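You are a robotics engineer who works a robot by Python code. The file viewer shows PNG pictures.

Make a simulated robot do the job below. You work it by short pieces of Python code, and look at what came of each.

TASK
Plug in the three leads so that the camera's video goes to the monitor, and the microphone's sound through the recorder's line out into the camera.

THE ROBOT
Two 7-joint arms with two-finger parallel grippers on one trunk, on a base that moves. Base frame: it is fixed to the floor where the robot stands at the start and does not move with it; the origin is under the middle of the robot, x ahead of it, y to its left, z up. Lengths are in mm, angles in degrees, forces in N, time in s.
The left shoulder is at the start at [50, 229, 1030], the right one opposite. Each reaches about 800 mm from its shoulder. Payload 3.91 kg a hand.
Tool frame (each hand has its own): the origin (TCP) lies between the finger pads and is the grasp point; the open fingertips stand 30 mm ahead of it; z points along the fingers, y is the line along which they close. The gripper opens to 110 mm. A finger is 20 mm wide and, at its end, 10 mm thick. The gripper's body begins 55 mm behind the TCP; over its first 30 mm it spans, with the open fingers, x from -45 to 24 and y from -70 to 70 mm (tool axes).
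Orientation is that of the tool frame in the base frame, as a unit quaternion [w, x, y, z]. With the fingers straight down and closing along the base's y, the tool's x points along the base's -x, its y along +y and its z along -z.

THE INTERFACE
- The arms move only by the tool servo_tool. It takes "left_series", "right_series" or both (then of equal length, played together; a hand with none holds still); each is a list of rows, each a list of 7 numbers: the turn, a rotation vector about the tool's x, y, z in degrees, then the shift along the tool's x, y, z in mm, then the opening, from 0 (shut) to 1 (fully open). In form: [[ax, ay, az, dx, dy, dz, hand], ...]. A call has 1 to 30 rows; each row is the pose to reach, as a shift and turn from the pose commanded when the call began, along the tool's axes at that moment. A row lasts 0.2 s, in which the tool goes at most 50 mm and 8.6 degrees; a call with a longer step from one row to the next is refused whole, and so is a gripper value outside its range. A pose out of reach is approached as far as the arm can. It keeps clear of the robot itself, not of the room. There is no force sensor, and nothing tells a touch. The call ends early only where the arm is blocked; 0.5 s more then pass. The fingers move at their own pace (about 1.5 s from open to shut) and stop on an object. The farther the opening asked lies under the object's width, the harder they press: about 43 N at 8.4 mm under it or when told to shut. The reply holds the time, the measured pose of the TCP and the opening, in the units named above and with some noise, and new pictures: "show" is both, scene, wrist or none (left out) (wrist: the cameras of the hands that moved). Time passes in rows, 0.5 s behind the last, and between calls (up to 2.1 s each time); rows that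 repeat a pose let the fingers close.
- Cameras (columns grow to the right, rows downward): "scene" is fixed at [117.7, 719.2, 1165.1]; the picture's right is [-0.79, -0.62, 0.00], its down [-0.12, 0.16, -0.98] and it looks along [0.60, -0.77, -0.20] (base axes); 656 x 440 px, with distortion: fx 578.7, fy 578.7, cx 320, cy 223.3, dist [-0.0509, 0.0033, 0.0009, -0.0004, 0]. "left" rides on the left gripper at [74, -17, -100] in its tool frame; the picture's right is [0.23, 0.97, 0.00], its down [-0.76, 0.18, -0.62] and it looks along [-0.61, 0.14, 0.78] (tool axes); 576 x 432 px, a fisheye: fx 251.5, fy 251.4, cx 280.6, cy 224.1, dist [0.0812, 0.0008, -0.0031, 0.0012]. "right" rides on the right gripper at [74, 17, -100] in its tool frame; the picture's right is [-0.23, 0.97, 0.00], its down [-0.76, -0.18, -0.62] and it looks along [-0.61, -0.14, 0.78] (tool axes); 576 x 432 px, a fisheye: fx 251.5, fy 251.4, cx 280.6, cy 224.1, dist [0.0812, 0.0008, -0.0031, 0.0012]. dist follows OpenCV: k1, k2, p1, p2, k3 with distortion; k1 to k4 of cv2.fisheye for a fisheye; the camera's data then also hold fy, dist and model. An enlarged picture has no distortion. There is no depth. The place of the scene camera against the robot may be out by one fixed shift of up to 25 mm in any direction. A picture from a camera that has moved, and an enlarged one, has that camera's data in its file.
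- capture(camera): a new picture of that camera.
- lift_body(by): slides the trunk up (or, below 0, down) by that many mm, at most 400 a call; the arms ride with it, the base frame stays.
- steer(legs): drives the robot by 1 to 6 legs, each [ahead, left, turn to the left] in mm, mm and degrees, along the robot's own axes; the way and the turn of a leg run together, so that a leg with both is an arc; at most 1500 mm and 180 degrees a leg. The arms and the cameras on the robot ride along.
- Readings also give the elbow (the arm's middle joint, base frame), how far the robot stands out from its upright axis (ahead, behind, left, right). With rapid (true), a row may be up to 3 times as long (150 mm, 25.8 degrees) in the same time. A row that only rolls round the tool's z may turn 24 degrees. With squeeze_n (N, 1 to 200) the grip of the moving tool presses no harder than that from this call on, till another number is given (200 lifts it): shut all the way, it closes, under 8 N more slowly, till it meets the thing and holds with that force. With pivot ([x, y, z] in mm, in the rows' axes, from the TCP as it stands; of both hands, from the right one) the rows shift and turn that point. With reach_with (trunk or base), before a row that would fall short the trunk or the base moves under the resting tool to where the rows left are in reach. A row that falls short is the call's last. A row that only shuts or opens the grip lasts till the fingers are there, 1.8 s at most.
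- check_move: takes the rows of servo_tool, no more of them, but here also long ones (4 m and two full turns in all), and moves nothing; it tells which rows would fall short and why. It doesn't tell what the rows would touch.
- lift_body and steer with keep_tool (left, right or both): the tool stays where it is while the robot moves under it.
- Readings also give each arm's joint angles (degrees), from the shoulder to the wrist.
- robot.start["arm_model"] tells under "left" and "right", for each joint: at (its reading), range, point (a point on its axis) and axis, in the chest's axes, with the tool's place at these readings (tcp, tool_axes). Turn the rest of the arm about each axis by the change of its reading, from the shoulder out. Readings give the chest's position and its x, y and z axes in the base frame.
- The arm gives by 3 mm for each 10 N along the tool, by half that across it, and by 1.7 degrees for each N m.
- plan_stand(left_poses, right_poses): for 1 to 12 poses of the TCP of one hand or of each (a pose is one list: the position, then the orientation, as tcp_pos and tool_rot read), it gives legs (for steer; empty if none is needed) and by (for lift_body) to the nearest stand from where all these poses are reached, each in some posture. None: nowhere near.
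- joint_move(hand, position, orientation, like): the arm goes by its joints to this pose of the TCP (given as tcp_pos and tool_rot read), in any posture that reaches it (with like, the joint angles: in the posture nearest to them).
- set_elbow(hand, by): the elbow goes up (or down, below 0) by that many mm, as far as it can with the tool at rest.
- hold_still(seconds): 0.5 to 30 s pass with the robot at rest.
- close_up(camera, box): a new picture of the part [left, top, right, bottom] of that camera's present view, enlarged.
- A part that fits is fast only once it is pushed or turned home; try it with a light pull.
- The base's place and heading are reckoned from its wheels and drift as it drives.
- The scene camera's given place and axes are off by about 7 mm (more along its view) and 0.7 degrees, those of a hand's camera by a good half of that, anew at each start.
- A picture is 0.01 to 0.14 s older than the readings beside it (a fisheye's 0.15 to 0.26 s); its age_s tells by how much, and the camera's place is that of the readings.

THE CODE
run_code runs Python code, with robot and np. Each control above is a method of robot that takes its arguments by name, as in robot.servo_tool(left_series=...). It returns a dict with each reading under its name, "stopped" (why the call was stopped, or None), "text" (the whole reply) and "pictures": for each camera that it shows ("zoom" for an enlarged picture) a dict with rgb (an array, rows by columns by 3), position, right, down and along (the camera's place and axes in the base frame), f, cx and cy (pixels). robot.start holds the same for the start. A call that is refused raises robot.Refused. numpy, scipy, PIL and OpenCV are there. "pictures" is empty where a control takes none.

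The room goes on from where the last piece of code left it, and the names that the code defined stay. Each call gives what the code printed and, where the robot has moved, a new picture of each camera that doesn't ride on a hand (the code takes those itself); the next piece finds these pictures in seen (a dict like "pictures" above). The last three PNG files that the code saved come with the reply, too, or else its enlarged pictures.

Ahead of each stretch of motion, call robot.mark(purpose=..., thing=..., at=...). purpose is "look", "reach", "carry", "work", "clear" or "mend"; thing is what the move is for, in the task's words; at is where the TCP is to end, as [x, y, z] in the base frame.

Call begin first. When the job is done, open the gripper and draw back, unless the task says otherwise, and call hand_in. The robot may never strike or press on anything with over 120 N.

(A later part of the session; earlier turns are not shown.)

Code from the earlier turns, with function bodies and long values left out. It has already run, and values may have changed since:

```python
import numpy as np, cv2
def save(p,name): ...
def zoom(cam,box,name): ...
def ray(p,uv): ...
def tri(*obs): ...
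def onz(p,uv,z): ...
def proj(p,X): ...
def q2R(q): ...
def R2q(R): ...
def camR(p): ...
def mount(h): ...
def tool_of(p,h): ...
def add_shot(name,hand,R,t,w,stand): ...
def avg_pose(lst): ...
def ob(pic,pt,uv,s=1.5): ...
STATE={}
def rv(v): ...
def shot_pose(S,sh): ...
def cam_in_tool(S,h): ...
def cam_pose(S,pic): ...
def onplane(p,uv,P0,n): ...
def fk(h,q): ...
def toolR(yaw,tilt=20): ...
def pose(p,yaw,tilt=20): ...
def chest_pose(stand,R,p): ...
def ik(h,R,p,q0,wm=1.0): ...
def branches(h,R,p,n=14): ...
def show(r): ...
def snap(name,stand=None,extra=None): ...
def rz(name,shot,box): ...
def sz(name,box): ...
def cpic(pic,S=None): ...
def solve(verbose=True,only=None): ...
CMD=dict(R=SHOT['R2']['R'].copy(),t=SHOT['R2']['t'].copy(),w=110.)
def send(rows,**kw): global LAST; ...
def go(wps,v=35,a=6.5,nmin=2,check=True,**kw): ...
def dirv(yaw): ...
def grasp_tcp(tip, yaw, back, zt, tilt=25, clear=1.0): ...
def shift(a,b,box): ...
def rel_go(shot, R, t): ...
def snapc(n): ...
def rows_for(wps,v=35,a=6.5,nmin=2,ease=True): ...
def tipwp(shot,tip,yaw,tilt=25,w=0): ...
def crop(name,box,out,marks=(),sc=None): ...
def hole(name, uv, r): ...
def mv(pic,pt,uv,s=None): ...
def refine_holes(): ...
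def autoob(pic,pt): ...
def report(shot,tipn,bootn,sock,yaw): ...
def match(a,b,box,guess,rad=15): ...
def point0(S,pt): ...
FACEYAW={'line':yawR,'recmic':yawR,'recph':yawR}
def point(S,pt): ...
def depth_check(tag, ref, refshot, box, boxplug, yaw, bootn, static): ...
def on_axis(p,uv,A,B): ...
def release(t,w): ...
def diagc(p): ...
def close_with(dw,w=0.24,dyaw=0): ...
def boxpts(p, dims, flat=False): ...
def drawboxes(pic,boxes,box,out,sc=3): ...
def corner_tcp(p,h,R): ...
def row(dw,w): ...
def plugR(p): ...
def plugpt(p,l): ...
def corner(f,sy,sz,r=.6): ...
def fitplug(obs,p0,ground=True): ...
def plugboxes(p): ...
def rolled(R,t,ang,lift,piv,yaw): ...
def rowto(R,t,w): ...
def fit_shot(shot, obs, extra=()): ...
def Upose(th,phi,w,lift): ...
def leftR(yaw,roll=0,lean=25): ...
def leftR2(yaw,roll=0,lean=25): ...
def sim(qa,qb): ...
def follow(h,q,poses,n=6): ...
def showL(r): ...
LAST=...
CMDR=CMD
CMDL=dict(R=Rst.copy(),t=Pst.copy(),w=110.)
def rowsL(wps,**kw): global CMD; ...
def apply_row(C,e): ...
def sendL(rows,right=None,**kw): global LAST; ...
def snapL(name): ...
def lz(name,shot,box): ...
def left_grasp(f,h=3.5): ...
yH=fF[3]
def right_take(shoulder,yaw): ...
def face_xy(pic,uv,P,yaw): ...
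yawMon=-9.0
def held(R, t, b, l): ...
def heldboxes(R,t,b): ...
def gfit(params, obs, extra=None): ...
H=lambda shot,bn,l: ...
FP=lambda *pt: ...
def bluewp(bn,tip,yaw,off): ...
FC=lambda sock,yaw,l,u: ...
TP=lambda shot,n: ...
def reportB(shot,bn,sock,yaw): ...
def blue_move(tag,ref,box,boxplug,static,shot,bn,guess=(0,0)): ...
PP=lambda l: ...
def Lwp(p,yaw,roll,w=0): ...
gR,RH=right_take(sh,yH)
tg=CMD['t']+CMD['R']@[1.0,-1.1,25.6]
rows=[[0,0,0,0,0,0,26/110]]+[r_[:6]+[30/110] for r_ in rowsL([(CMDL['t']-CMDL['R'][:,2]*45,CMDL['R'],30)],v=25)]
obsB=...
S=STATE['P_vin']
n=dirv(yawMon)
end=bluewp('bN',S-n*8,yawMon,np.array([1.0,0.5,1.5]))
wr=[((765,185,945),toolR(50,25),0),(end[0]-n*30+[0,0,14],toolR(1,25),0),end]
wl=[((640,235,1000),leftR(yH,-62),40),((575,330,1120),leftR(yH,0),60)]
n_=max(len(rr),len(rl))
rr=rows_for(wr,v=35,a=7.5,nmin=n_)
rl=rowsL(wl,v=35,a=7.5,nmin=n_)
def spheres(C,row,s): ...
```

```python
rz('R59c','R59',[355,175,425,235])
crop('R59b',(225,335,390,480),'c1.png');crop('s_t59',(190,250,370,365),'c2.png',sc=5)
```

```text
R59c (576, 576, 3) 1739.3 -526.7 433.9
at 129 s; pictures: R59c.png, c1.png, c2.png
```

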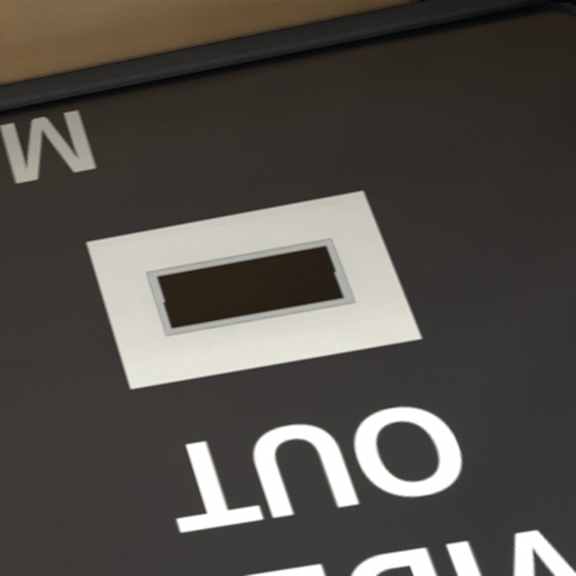

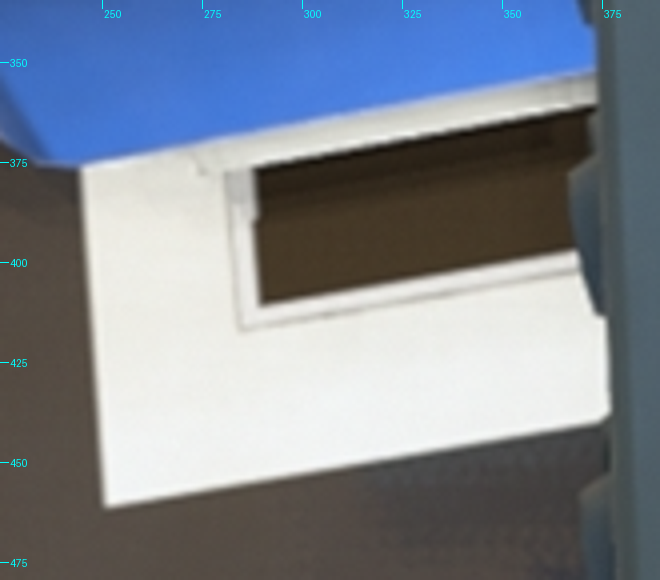

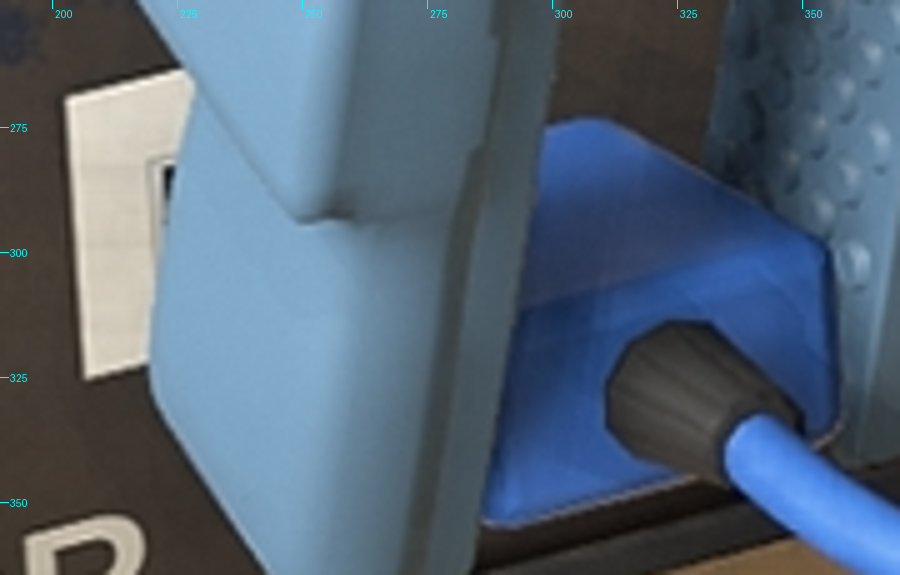

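```python
bN0=STATE['bN'].copy()
STATE['ymon']=np.array([yawMon])
FM=lambda sock,l,u:(lambda S:S['P_'+sock]+rv([0,0,S['ymon'][0]])@[0,l,u])
obs59=[('R59b',FM('vin',-12.7,8.1),(250.5,461.3),1.5),('R59b',FM('vin',-7.5,2.75),(289.5,410.5),2.5),('R59b',H('R59','bN',[7,-7,2.25]),(275,378),2),('R59b',H('R59','bN',[-38,0,0]),(218.5,98),3),
 ('s_t59',FM('vin',12.7,8.1),(202.3,269),.7),('s_t59',FM('vin',12.7,-8.1),(206.5,325.5),.7),('s_t59',H('R59','bN',[-38,0,0]),(341,338.5),1),('s_t59',TP('R59','rs1'),(218,148),1),('s_t59',TP('R59','rs2'),(299,129),1),
 ('R59c',FM('mvout',-12.7,-8.1),(86.5,241.5),2),('R59c',FM('mvout',12.7,-8.1),(363.5,190.5),2),('R59c',FM('mvout',12.7,8.1),(422.5,339),2),('R59c',FM('mvout',-12.7,8.1),(130.5,389.5),2),
 ('s_mon',FM('mvout',0,0),(157,291),1),('s_mon',FM('vin',0,0),(438,220),1)]
gfit({'bN':(bN0,[.4,.4,.4,.2]),'shot_R59':(np.zeros(6),[2,2,2,.25,.25,.25]),'P_vin':(STATE['P_vin'].copy(),[.8,.8,.6]),'P_mvout':(STATE['P_mvout'].copy(),[.8,.8,.6]),'ymon':([yawMon],[.5])},obs59,
  extra=lambda S:[(S['P_vin']-S['P_mvout'])@dirv(S['ymon'][0])/.1,(S['P_vin']-S['P_mvout'])[2]/.1])
yawMon=float(STATE['ymon'][0]);e=reportB('R59','bN','vin',yawMon)
```

```text
bN [-17.17, 33.16, 24.05, 0.04] +- [0.24, 0.31, 0.3, 0.14]
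shot_R59 [-0.14, -1.12, 0.83, -0.09, -0.14, -0.09] +- [0.6, 0.32, 0.29, 0.13, 0.11, 0.14]
P_vin [903.29, 221.24, 828.08] +- [0.47, 0.29, 0.2]
P_mvout [914.28, 290.25, 828.06] +- [0.47, 0.3, 0.21]
ymon [-9.05] +- [0.31]
res [-0.2, 0.1, 0.6, 0.4, -1.1, -0.2, 0.8, -0.2, 0.4, 0.3, -0.2, 0.3, -0.5, -0.7, 0.4, -0.3, -0.0, 0.1, -0.5, 0.0, 0.6, -0.2, 0.3, 0.2, -0.5, 0.1, -0.3, -0.2, 0.1, 0.2]
socket-tip [7.22, 0.4, -0.67] yaw -8.9 pitch 0.19 roll -0.34
at 129 s; pictures: none, as the robot has not moved
```

```python
Q=rv([0,0,yawMon]);t0=CMD['t'].copy()
robot.mark(purpose='work',thing="blue plug into the monitor's video in",at=(t0+Q@(e+[10,0,0])).tolist())
el=e+[0,-0.1,0]
go([(t0+Q@(el*[.45,1,1]),CMD['R'],0),(t0+Q@(el+[3.5,0,0]),CMD['R'],0)],v=2.5,nmin=4)
snapc('R60');rz('R60b','R60',[235,160,315,255]);sz('s_t60',[95,275,185,350])
s_,q_=match('s_t59','s_t60',(296,295,352,350),(-15,-5));print(s_,q_,match('s_t59','s_t60',(16,200,60,380),(0,0)))
s1_,_=match('s_t59','s_t60',(200,132,236,164),(-15,-5));s2_,_=match('s_t59','s_t60',(283,113,315,145),(-15,-5))
crop('R60b',(205,315,390,460),'c1.png')
```

```text
t 130.8 stopped None tcp [867.5, 227.7, 850.9] rot [0.205, 0.074, 0.976, -0.018] w 19.5 q [105.6, -4.2, -126.0, 51.5, 102.9, -64.4, 72.3] base [234.3, 137.2, 9.7] chest [233.8, 137.8, 1028.1]
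rows 7 cmd [869.2 227.6 852.1] read-cmd [-1.7  0.1 -1.2] [-0.19, 0.56, 0.27]
[array([867.5, 227.7, 850.9]), array([868.3, 227.4, 852. ])] [[0.0, 0.0, 0.0], [-0.02, -0.09, -0.08]]
R60b (576, 576, 3) 1493.3 322.2 390.2
s_t60 (444, 656, 3) 3379.7 1386.4 -302.6
[-15.9  -8.3] 0.980131 (array([ 0., -0.]), np.float32(0.9997421))
at 131 s; pictures: scene, R60b.png, s_t60.png, c1.png
```

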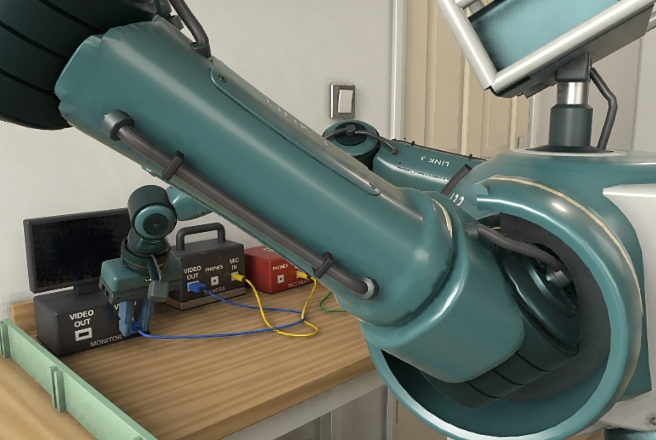

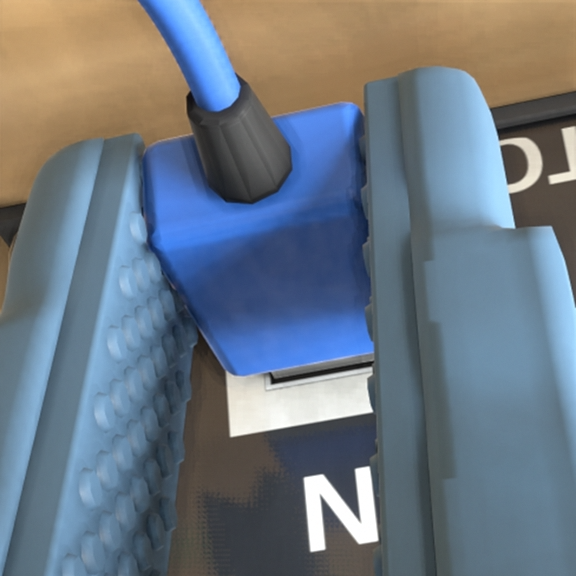

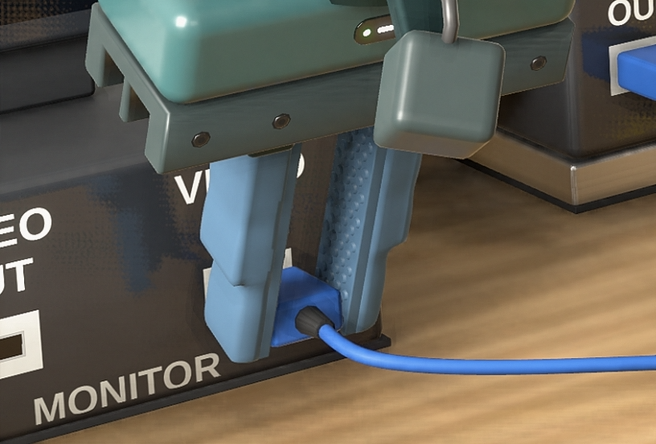

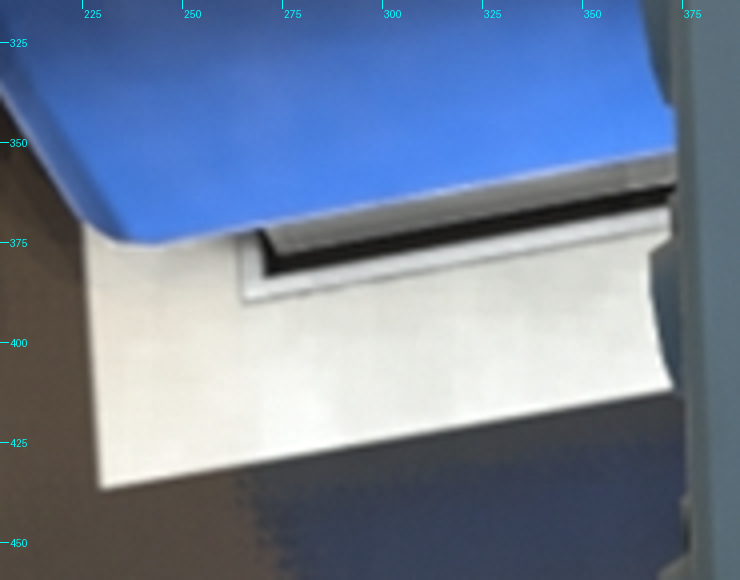

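```python
obs60=[('R60b',FM('vin',-12.7,8.1),(229.5,436.5),1.5),('R60b',FM('vin',-7.5,2.75),(270.5,384),2.5),('s_t60',H('R60','bN',[-38,0,0]),np.array([341,338.5])+s_,.7),('s_t60',TP('R60','rs1'),np.array([218,148])+s1_,.8),('s_t60',TP('R60','rs2'),np.array([299,129])+s2_,.8)]
gfit({'shot_R60':(np.zeros(6),[2,2,2,.25,.25,.25])},obs60)
e2=reportB('R60','bN','vin',yawMon)
```

```text
shot_R60 [-0.71, -0.87, 0.01, -0.04, 0.09, -0.11] +- [0.95, 0.52, 0.44, 0.14, 0.16, 0.18]
res [-0.5, -0.2, 0.6, 0.1, 0.0, 0.1, 0.4, -0.5, -0.2, 0.6]
socket-tip [-1.56, 0.27, 0.13] yaw -8.88 pitch -0.34 roll -0.33
at 131 s; pictures: none, as the robot has not moved
```

```python
t1=CMD['t'].copy();seat=t1+Q@[10+e2[0]-1.7,0.25,0.1]
go([(t1+Q@[3.5,0.25,0.1],CMD['R'],0)],v=3,nmin=3)
def blue_move(tag,ref,box,boxplug,static,shot,bn,guess=(0,0)):
    snapc(tag);sz('s_'+tag,box);s_,q_=match(ref,'s_'+tag,boxplug,guess);c=cpic('s_'+tag);b=held(*shot_pose(STATE,shot),STATE[bn],[-38,0,0]);J=np.array([proj(c,b+Q@d)-proj(c,b) for d in ([1,0,0],[0,0,1])]).T
    m=np.linalg.solve(J,s_);print('plug along,up',m.round(2).tolist(),q_,'device',match(ref,'s_'+tag,static,(0,0)));return m
m=blue_move('R61','s_t60',[95,275,185,350],(280,287,336,342),(16,200,60,380),'R60','bN',(-5,-3))
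if m[0]>2:
    go([(seat+Q@[6,0,0],CMD['R'],0)],v=3,nmin=4)
    m=blue_move('R62','s_t60',[95,275,185,350],(280,287,336,342),(16,200,60,380),'R60','bN',(-13,-8))
    rz('R62b','R62',[235,160,315,255]);crop('R62b',(185,305,390,440),'c1.png')
```

```text
t 131.6 stopped None tcp [869.4, 226.9, 850.4] rot [0.203, 0.074, 0.976, -0.019] w 19.5 q [105.2, -4.4, -125.8, 50.5, 103.1, -64.7, 71.4] base [234.3, 137.2, 9.7] chest [233.5, 137.9, 1028.1]
rows 4 cmd [872.7 227.3 852.2] read-cmd [-3.3 -0.4 -1.8] [-0.29, 0.79, 0.24]
[array([869.4, 226.9, 850.4]), array([869.8, 228.8, 852. ])] [[0.0, 0.0, 0.0], [-0.02, -0.03, 0.16]]
s_R61 (444, 656, 3) 3379.7 1386.4 -302.6
plug along,up [2.07, -0.03] 0.98566407 device (array([ 0., -0.]), np.float32(0.9998429))
t 133.0 stopped None tcp [874.4, 225.9, 851.6] rot [0.202, 0.077, 0.976, -0.02] w 19.5 q [103.5, -4.8, -123.4, 47.2, 101.5, -66.5, 69.7] base [234.3, 137.2, 9.7] chest [234.9, 138.4, 1028.3]
rows 6 cmd [881.8 225.8 852.2] read-cmd [-7.4  0.1 -0.6] [-0.32, 0.9, -0.12]
[array([874.4, 225.9, 851.6]), array([875. , 226.7, 850.5])] [[0.0, 0.0, 0.0], [0.0, 0.14, 0.09]]
s_R62 (444, 656, 3) 3379.7 1386.4 -302.6
plug along,up [8.91, -0.43] 0.98243827 device (array([-0., -0.]), np.float32(0.9997676))
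R62b (576, 576, 3) 1493.3 322.2 390.2
at 133 s; pictures: scene, s_R62.png, R62b.png, c1.png
```

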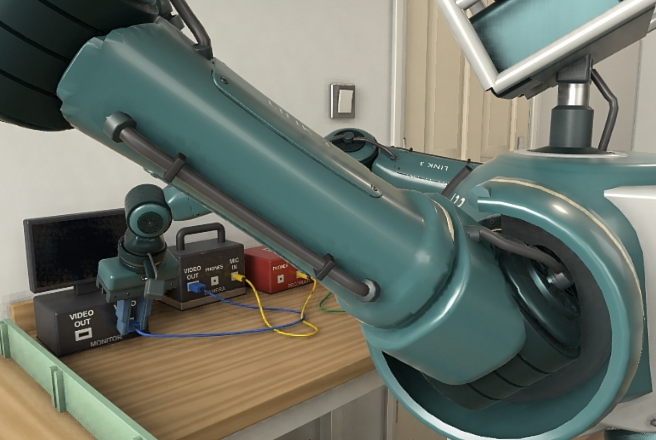

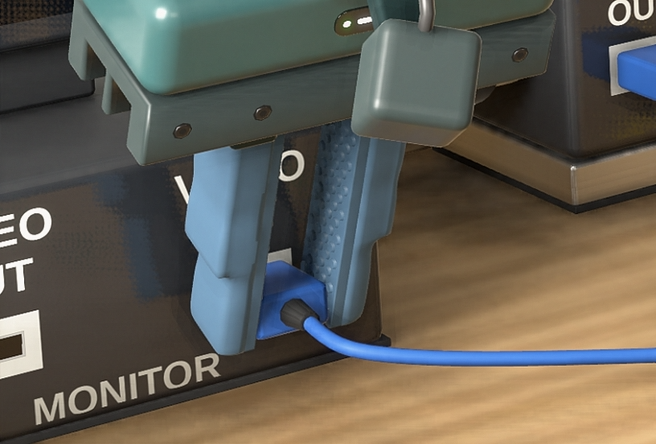

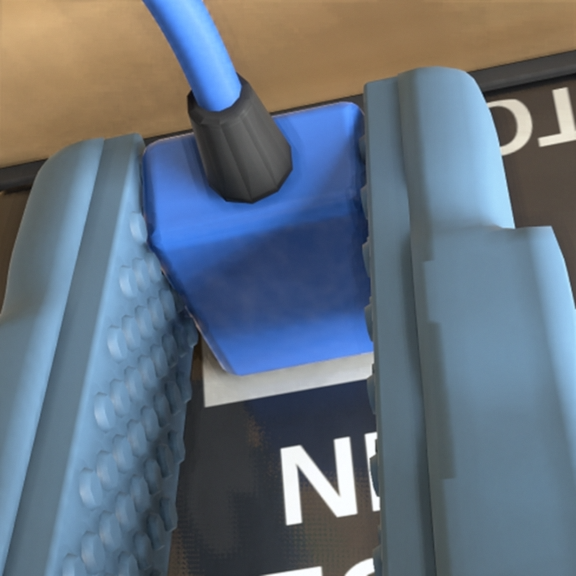

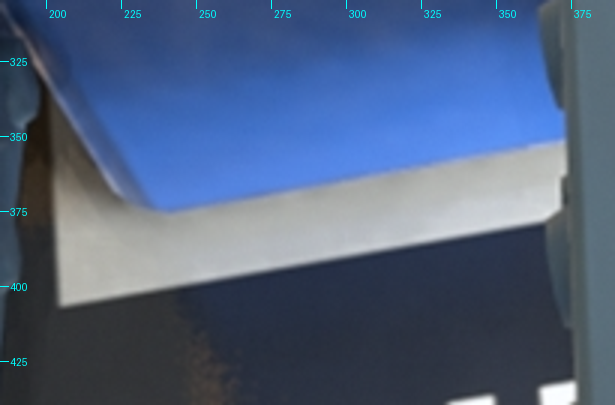

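```python
go([(seat+Q@[-2.0,0,0],CMD['R'],0)],v=5,nmin=3)
m=blue_move('R63','s_R62',[95,275,185,350],(266,279,322,334),(16,200,60,380),'R60','bN',(0,0))
rz('R63b','R63',[235,160,315,255]);print('face',match('R62b','R63b',(210,390,370,535),(0,0),10),'plug',match('R62b','R63b',(215,330,365,380),(0,0),10))
sz('s_all63',[130,250,350,370])
```

```text
t 133.9 stopped None tcp [874.1, 225.7, 851.1] rot [0.209, 0.075, 0.975, -0.017] w 19.5 q [104.2, -3.9, -123.7, 49.7, 100.4, -65.4, 71.5] base [234.5, 137.3, 9.7] chest [234.5, 139.6, 1027.6]
rows 4 cmd [873.9 227.1 852.2] read-cmd [ 0.2 -1.4 -1.1] [-0.09, 0.08, 0.18]
[array([874.1, 225.7, 851.1]), array([875.8, 227.3, 850.5])] [[0.0, 0.0, 0.0], [0.07, -0.05, 0.01]]
s_R63 (444, 656, 3) 3379.7 1386.4 -302.6
plug along,up [-0.01, -0.54] 0.9845824 device (array([ 0., -0.]), np.float32(0.9998561))
R63b (576, 576, 3) 1493.3 322.2 390.2
face (array([1. , 0.8]), np.float32(0.99676317)) plug (array([-0., -0.]), np.float32(0.9989133))
s_all63 (444, 656, 3) 1712.9 566.8 -36.4
at 134 s; pictures: scene, s_R63.png, R63b.png, s_all63.png
```

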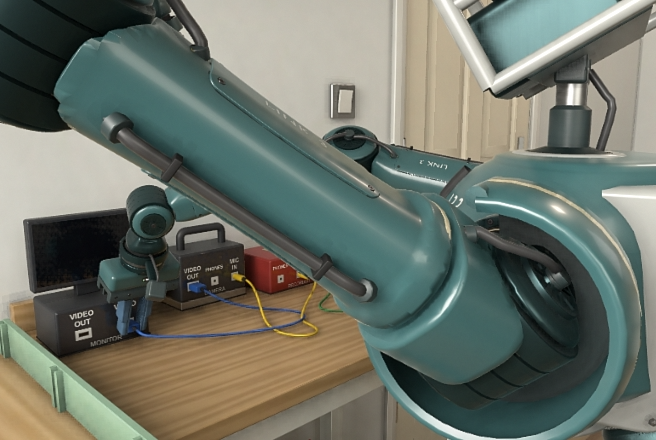

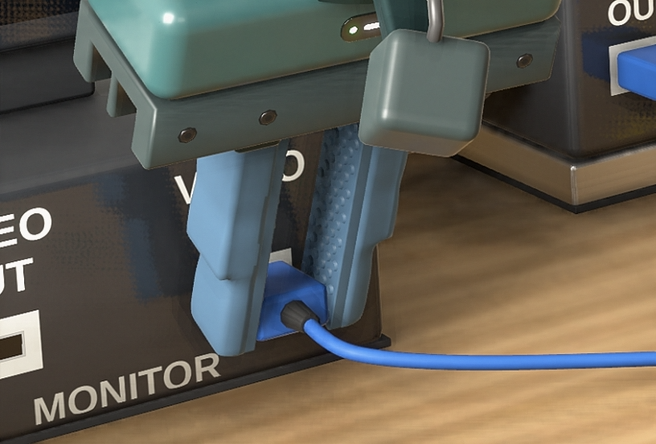

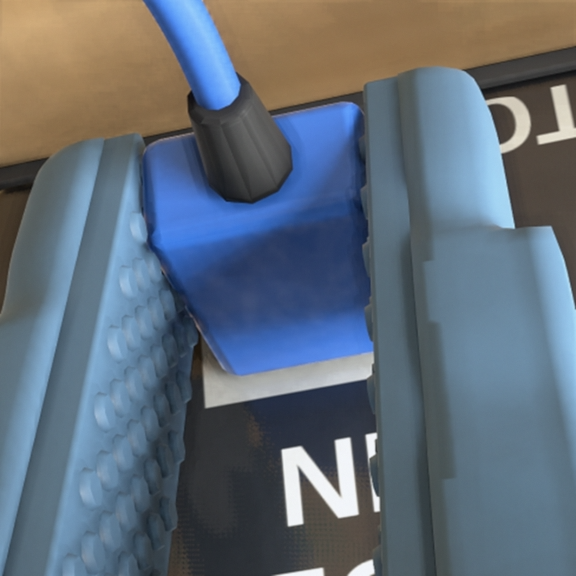

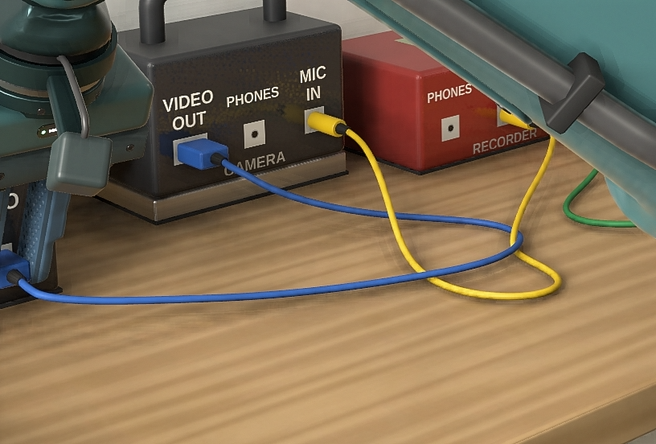

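```python
import inspect
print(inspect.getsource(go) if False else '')
print(CMD['t'], seat, yawMon)
print(CMD['R'])
print(toolR(0,25))
t0=seat+Q@np.array([-0.6,0,0])
print(t0, t0+Q@np.array([-16,0,30]))
```

```text
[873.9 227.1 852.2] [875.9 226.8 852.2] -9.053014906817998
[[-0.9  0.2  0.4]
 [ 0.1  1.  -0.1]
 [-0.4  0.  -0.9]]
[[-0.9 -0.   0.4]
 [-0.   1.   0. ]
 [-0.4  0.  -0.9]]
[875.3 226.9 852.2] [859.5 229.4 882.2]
at 134 s; pictures: none, as the robot has not moved
```

```python
robot.mark(purpose='clear',thing="blue plug in the monitor's video in",at=[775,-60,1000])
d=CMD['R'].T@(seat+Q@np.array([-0.6,0,0])-CMD['t'])
send([[0,0,0,*map(float,d),27/110],[0,0,0,*map(float,d),34/110]])
t0=CMD['t'].copy()
r=go([(t0+Q@np.array([-16,0,30]),CMD['R'].copy(),34),(t0+Q@np.array([-45,-20,90]),CMD['R'].copy(),60),(np.array([775,-60,1000.]),toolR(5,25),110)])
print(CMD['t'])
try:
    print(r['text'][:1500])
except Exception as e: print(e, r)
```

```text
t 134.6 stopped None tcp [874.4, 226.5, 851.4] rot [0.209, 0.075, 0.975, -0.017] w 33.7 q [104.2, -4.0, -123.6, 49.4, 100.4, -65.5, 71.3] base [234.3, 137.2, 9.7] chest [233.8, 138.5, 1027.7]
rows 2 cmd [875.3 226.9 852.2] read-cmd [-0.9 -0.4 -0.8] [-0.09, 0.08, 0.18]
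t 137.8 stopped None tcp [773.6, -60.6, 999.8] rot [0.217, -0.042, 0.975, 0.009] w 108.5 q [135.8, 55.9, -121.5, 106.4, 96.0, -75.0, 51.2] base [234.3, 137.2, 9.7] chest [234.5, 138.2, 1029.2]
rows 14 cmd [ 775.  -60. 1000.] read-cmd [-1.4 -0.6 -0.2] [-0.03, -0.1, -0.08]
[ 775.  -60. 1000.]
clock: 137.8
left_tcp_pos: [574.7, 330.2, 1119.6]
left_tool_rot: [0.143, 0.737, 0.64, -0.164]
left_grip_width: 59.2
left_joint angles: [139.3, 43.6, -106.3, 97.4, 147.4, -89.2, -52.2]
left_elbow: [367.7, 596.7, 1207.8]
right_tcp_pos: [773.6, -60.6, 999.8]
right_tool_rot: [0.217, -0.042, 0.975, 0.009]
right_grip_width: 108.5
right_joint angles: [135.8, 55.9, -121.5, 106.4, 96.0, -75.0, 51.2]
right_elbow: [503.1, -298.4, 1156.8]
right joints allow a turn about the tool's z of: [120.0, -220.0]
trunk travel left (down, up): [-249.0, 254.0]
robot x, y, heading: [234.3, 137.2, 9.7]
stands out: [524.0, 295.0, 498.0, 548.0]
chest position: [234.5, 138.2, 1029.2]
chest axes: [[0.9853, 0.1707, 0.0], [-0.1707, 0.9853, -0.0001], [0.0, 0.0001, 1.0]]
at 138 s; pictures: scene
```

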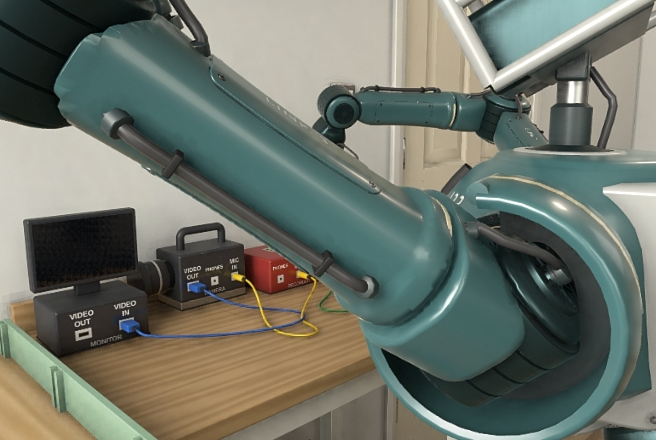

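```python
from PIL import Image
a=robot.capture(camera='right')['pictures']['right']
Image.fromarray(a['rgb']).resize((1152,864),Image.LANCZOS).save('final_r.png')
b=robot.capture(camera='left')['pictures']['left']
Image.fromarray(b['rgb']).resize((1152,864),Image.LANCZOS).save('final_l.png')
z=robot.close_up(camera='scene',box=[40,200,360,400])['pictures']['zoom']
Image.fromarray(z['rgb']).save('final_s.png')
print(z['rgb'].shape)
```

```text
(444, 656, 3)
at 138 s; pictures: final_r.png, final_l.png, final_s.png
```

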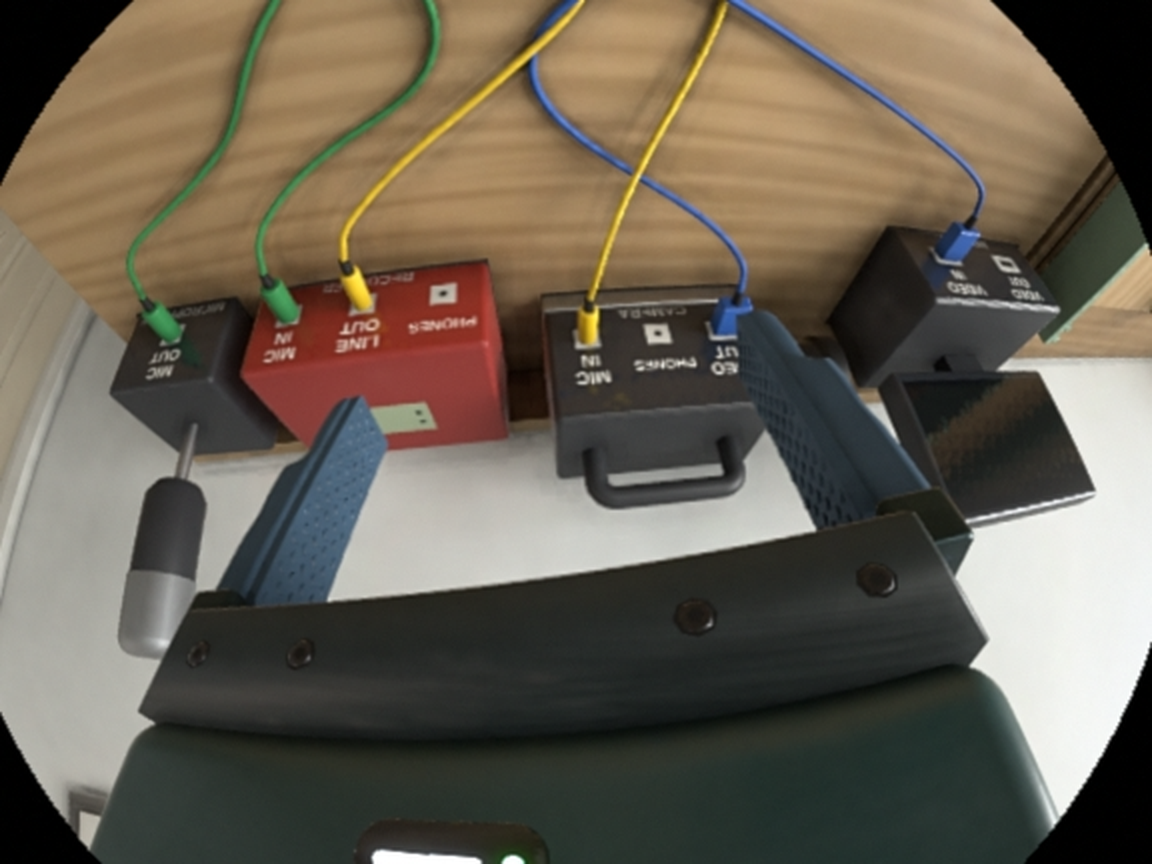

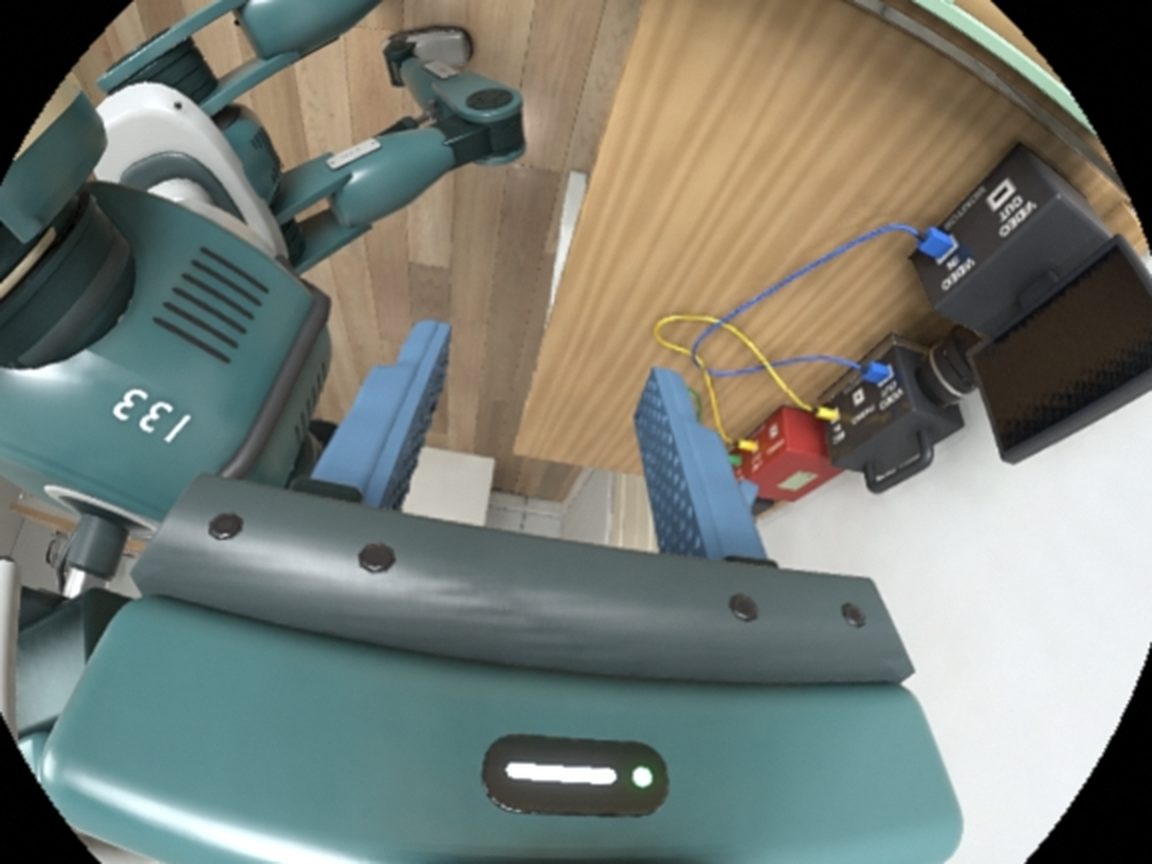

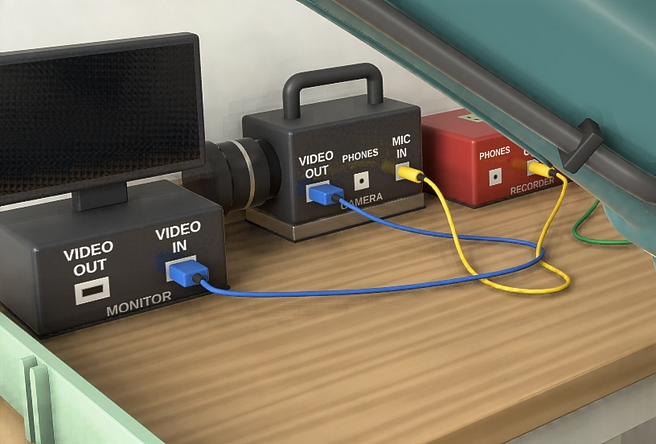

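```python
def zz(cam,box,rot=False):
    z=robot.close_up(camera=cam,box=box)['pictures']['zoom']['rgb']
    im=Image.fromarray(z)
    return im.rotate(180) if rot else im
ims=[zz('right',[55,135,115,180],True),zz('right',[120,120,200,180],True),zz('right',[270,135,330,180],True),zz('right',[335,135,395,180],True),zz('right',[450,100,510,145],True)]
W,H=ims[0].size
sheet=Image.new('RGB',(W*3,H*2))
for i,im in enumerate(ims): sheet.paste(im.resize((W,H)),((i%3)*W,(i//3)*H))
sheet.save('final_z1.png')
ims=[zz('scene',[105,310,153,342]),zz('scene',[175,274,223,306]),zz('scene',[220,262,268,294]),zz('scene',[285,260,333,292])]
W,H=ims[0].size
sheet=Image.new('RGB',(W*2,H*2))
for i,im in enumerate(ims): sheet.paste(im.resize((W,H)),((i%2)*W,(i//2)*H))
sheet.save('final_z2.png')
```

```text
at 138 s; pictures: final_z1.png, final_z2.png
```

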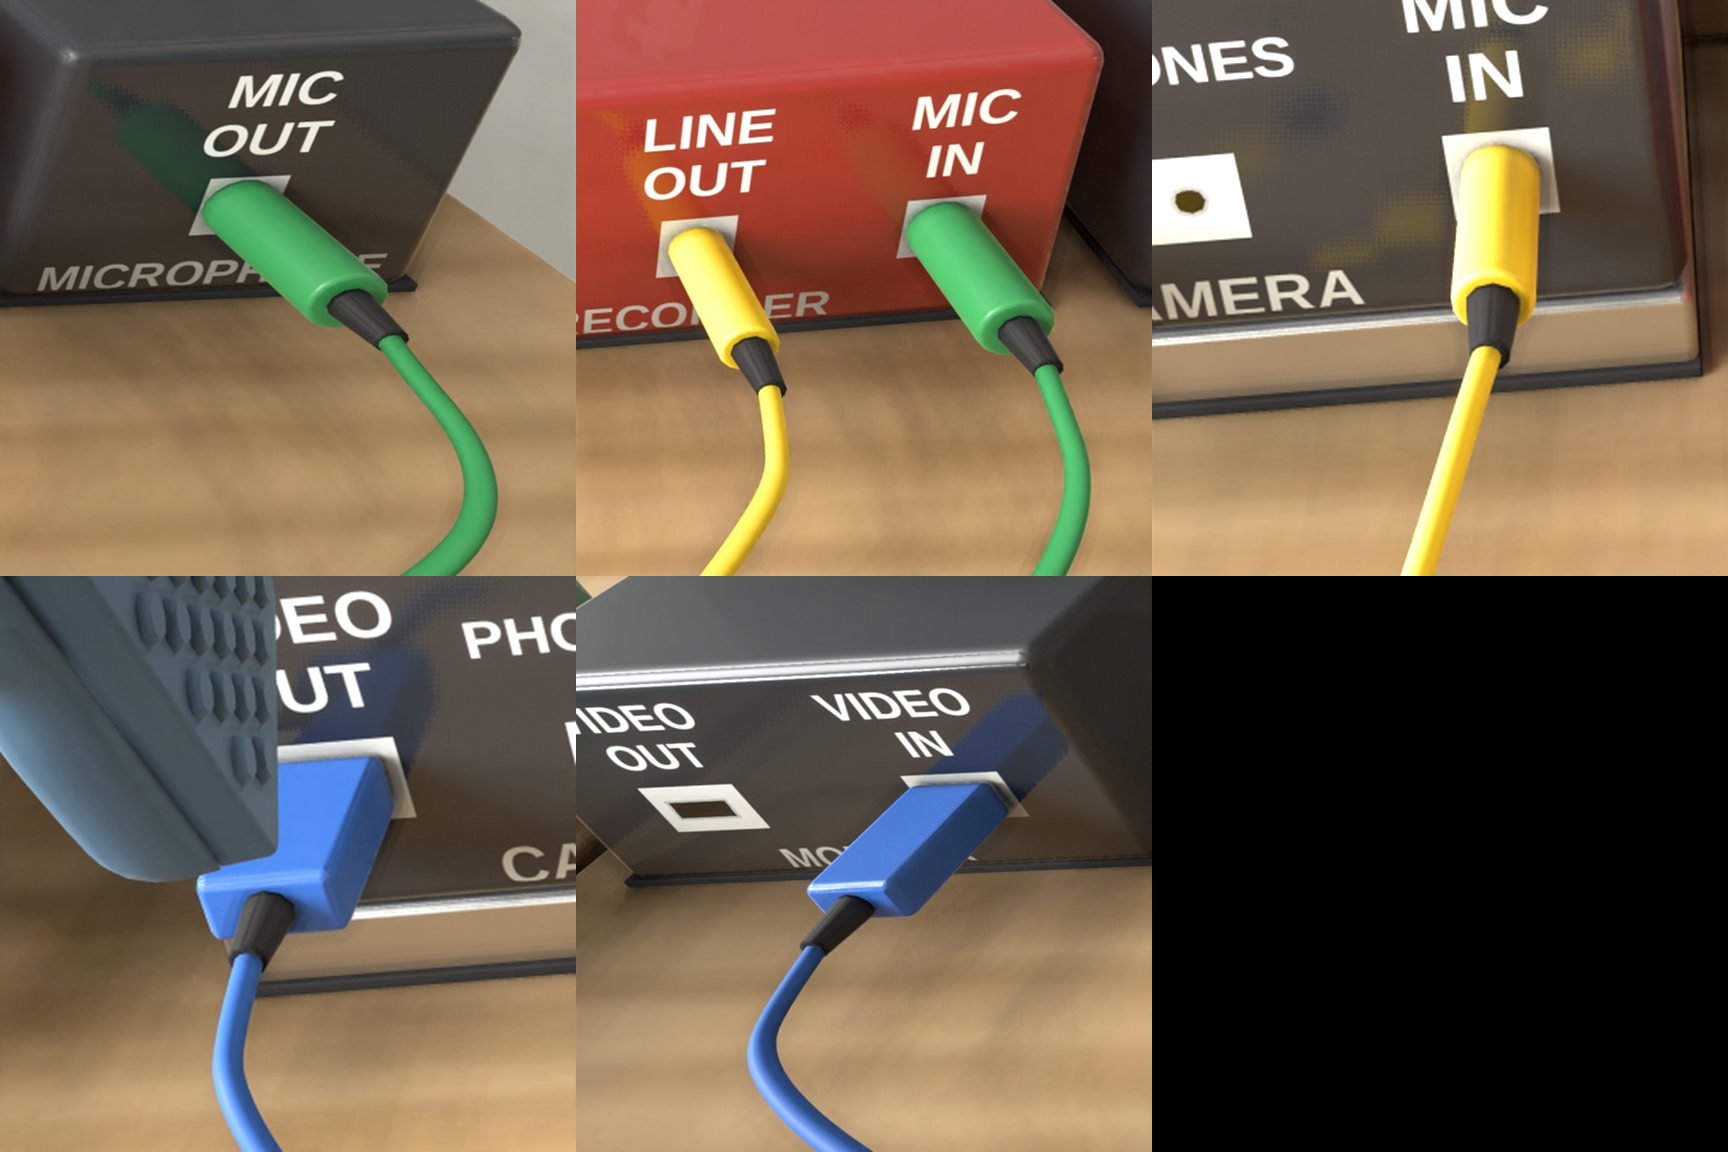

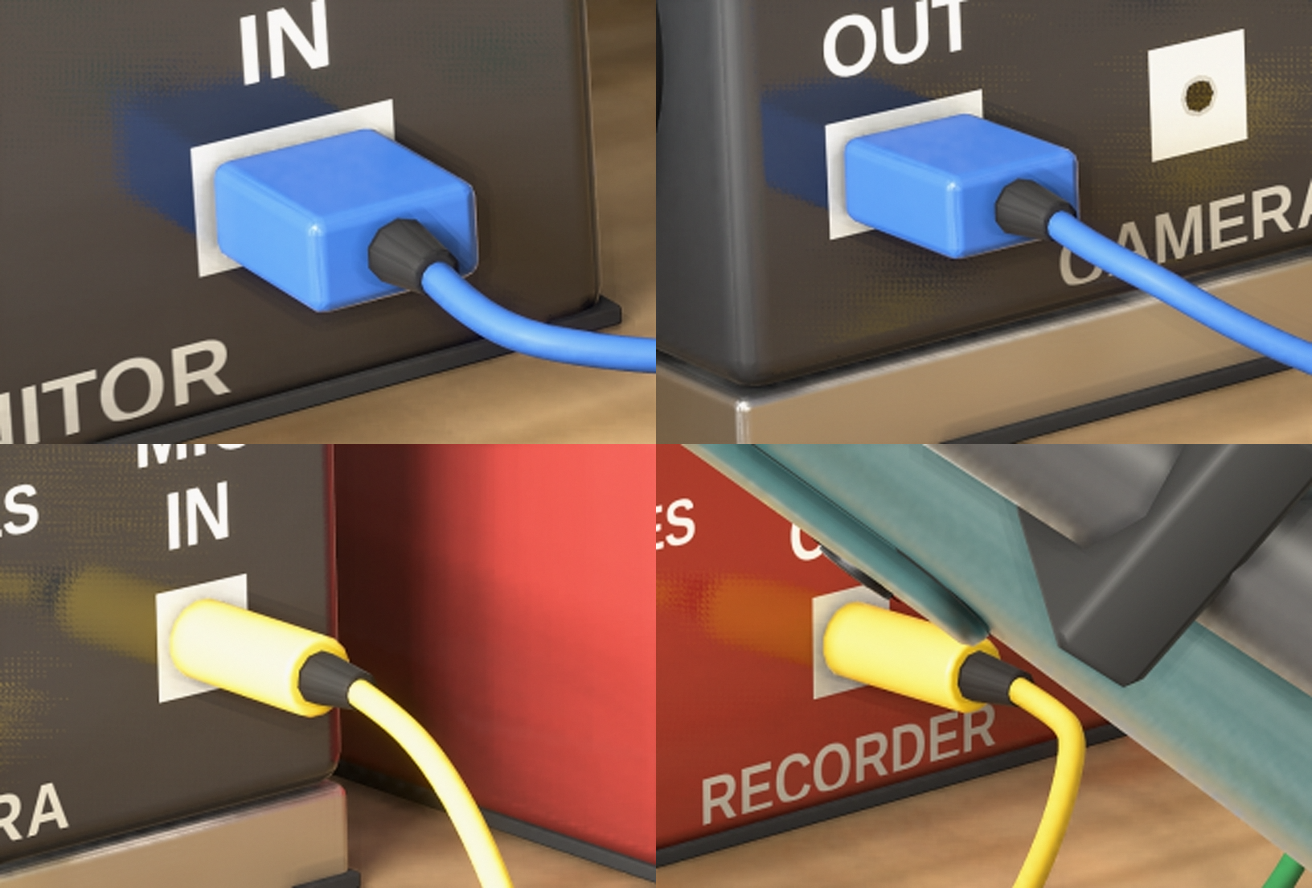

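Request:
hand_in()

```text
Handed in.
```

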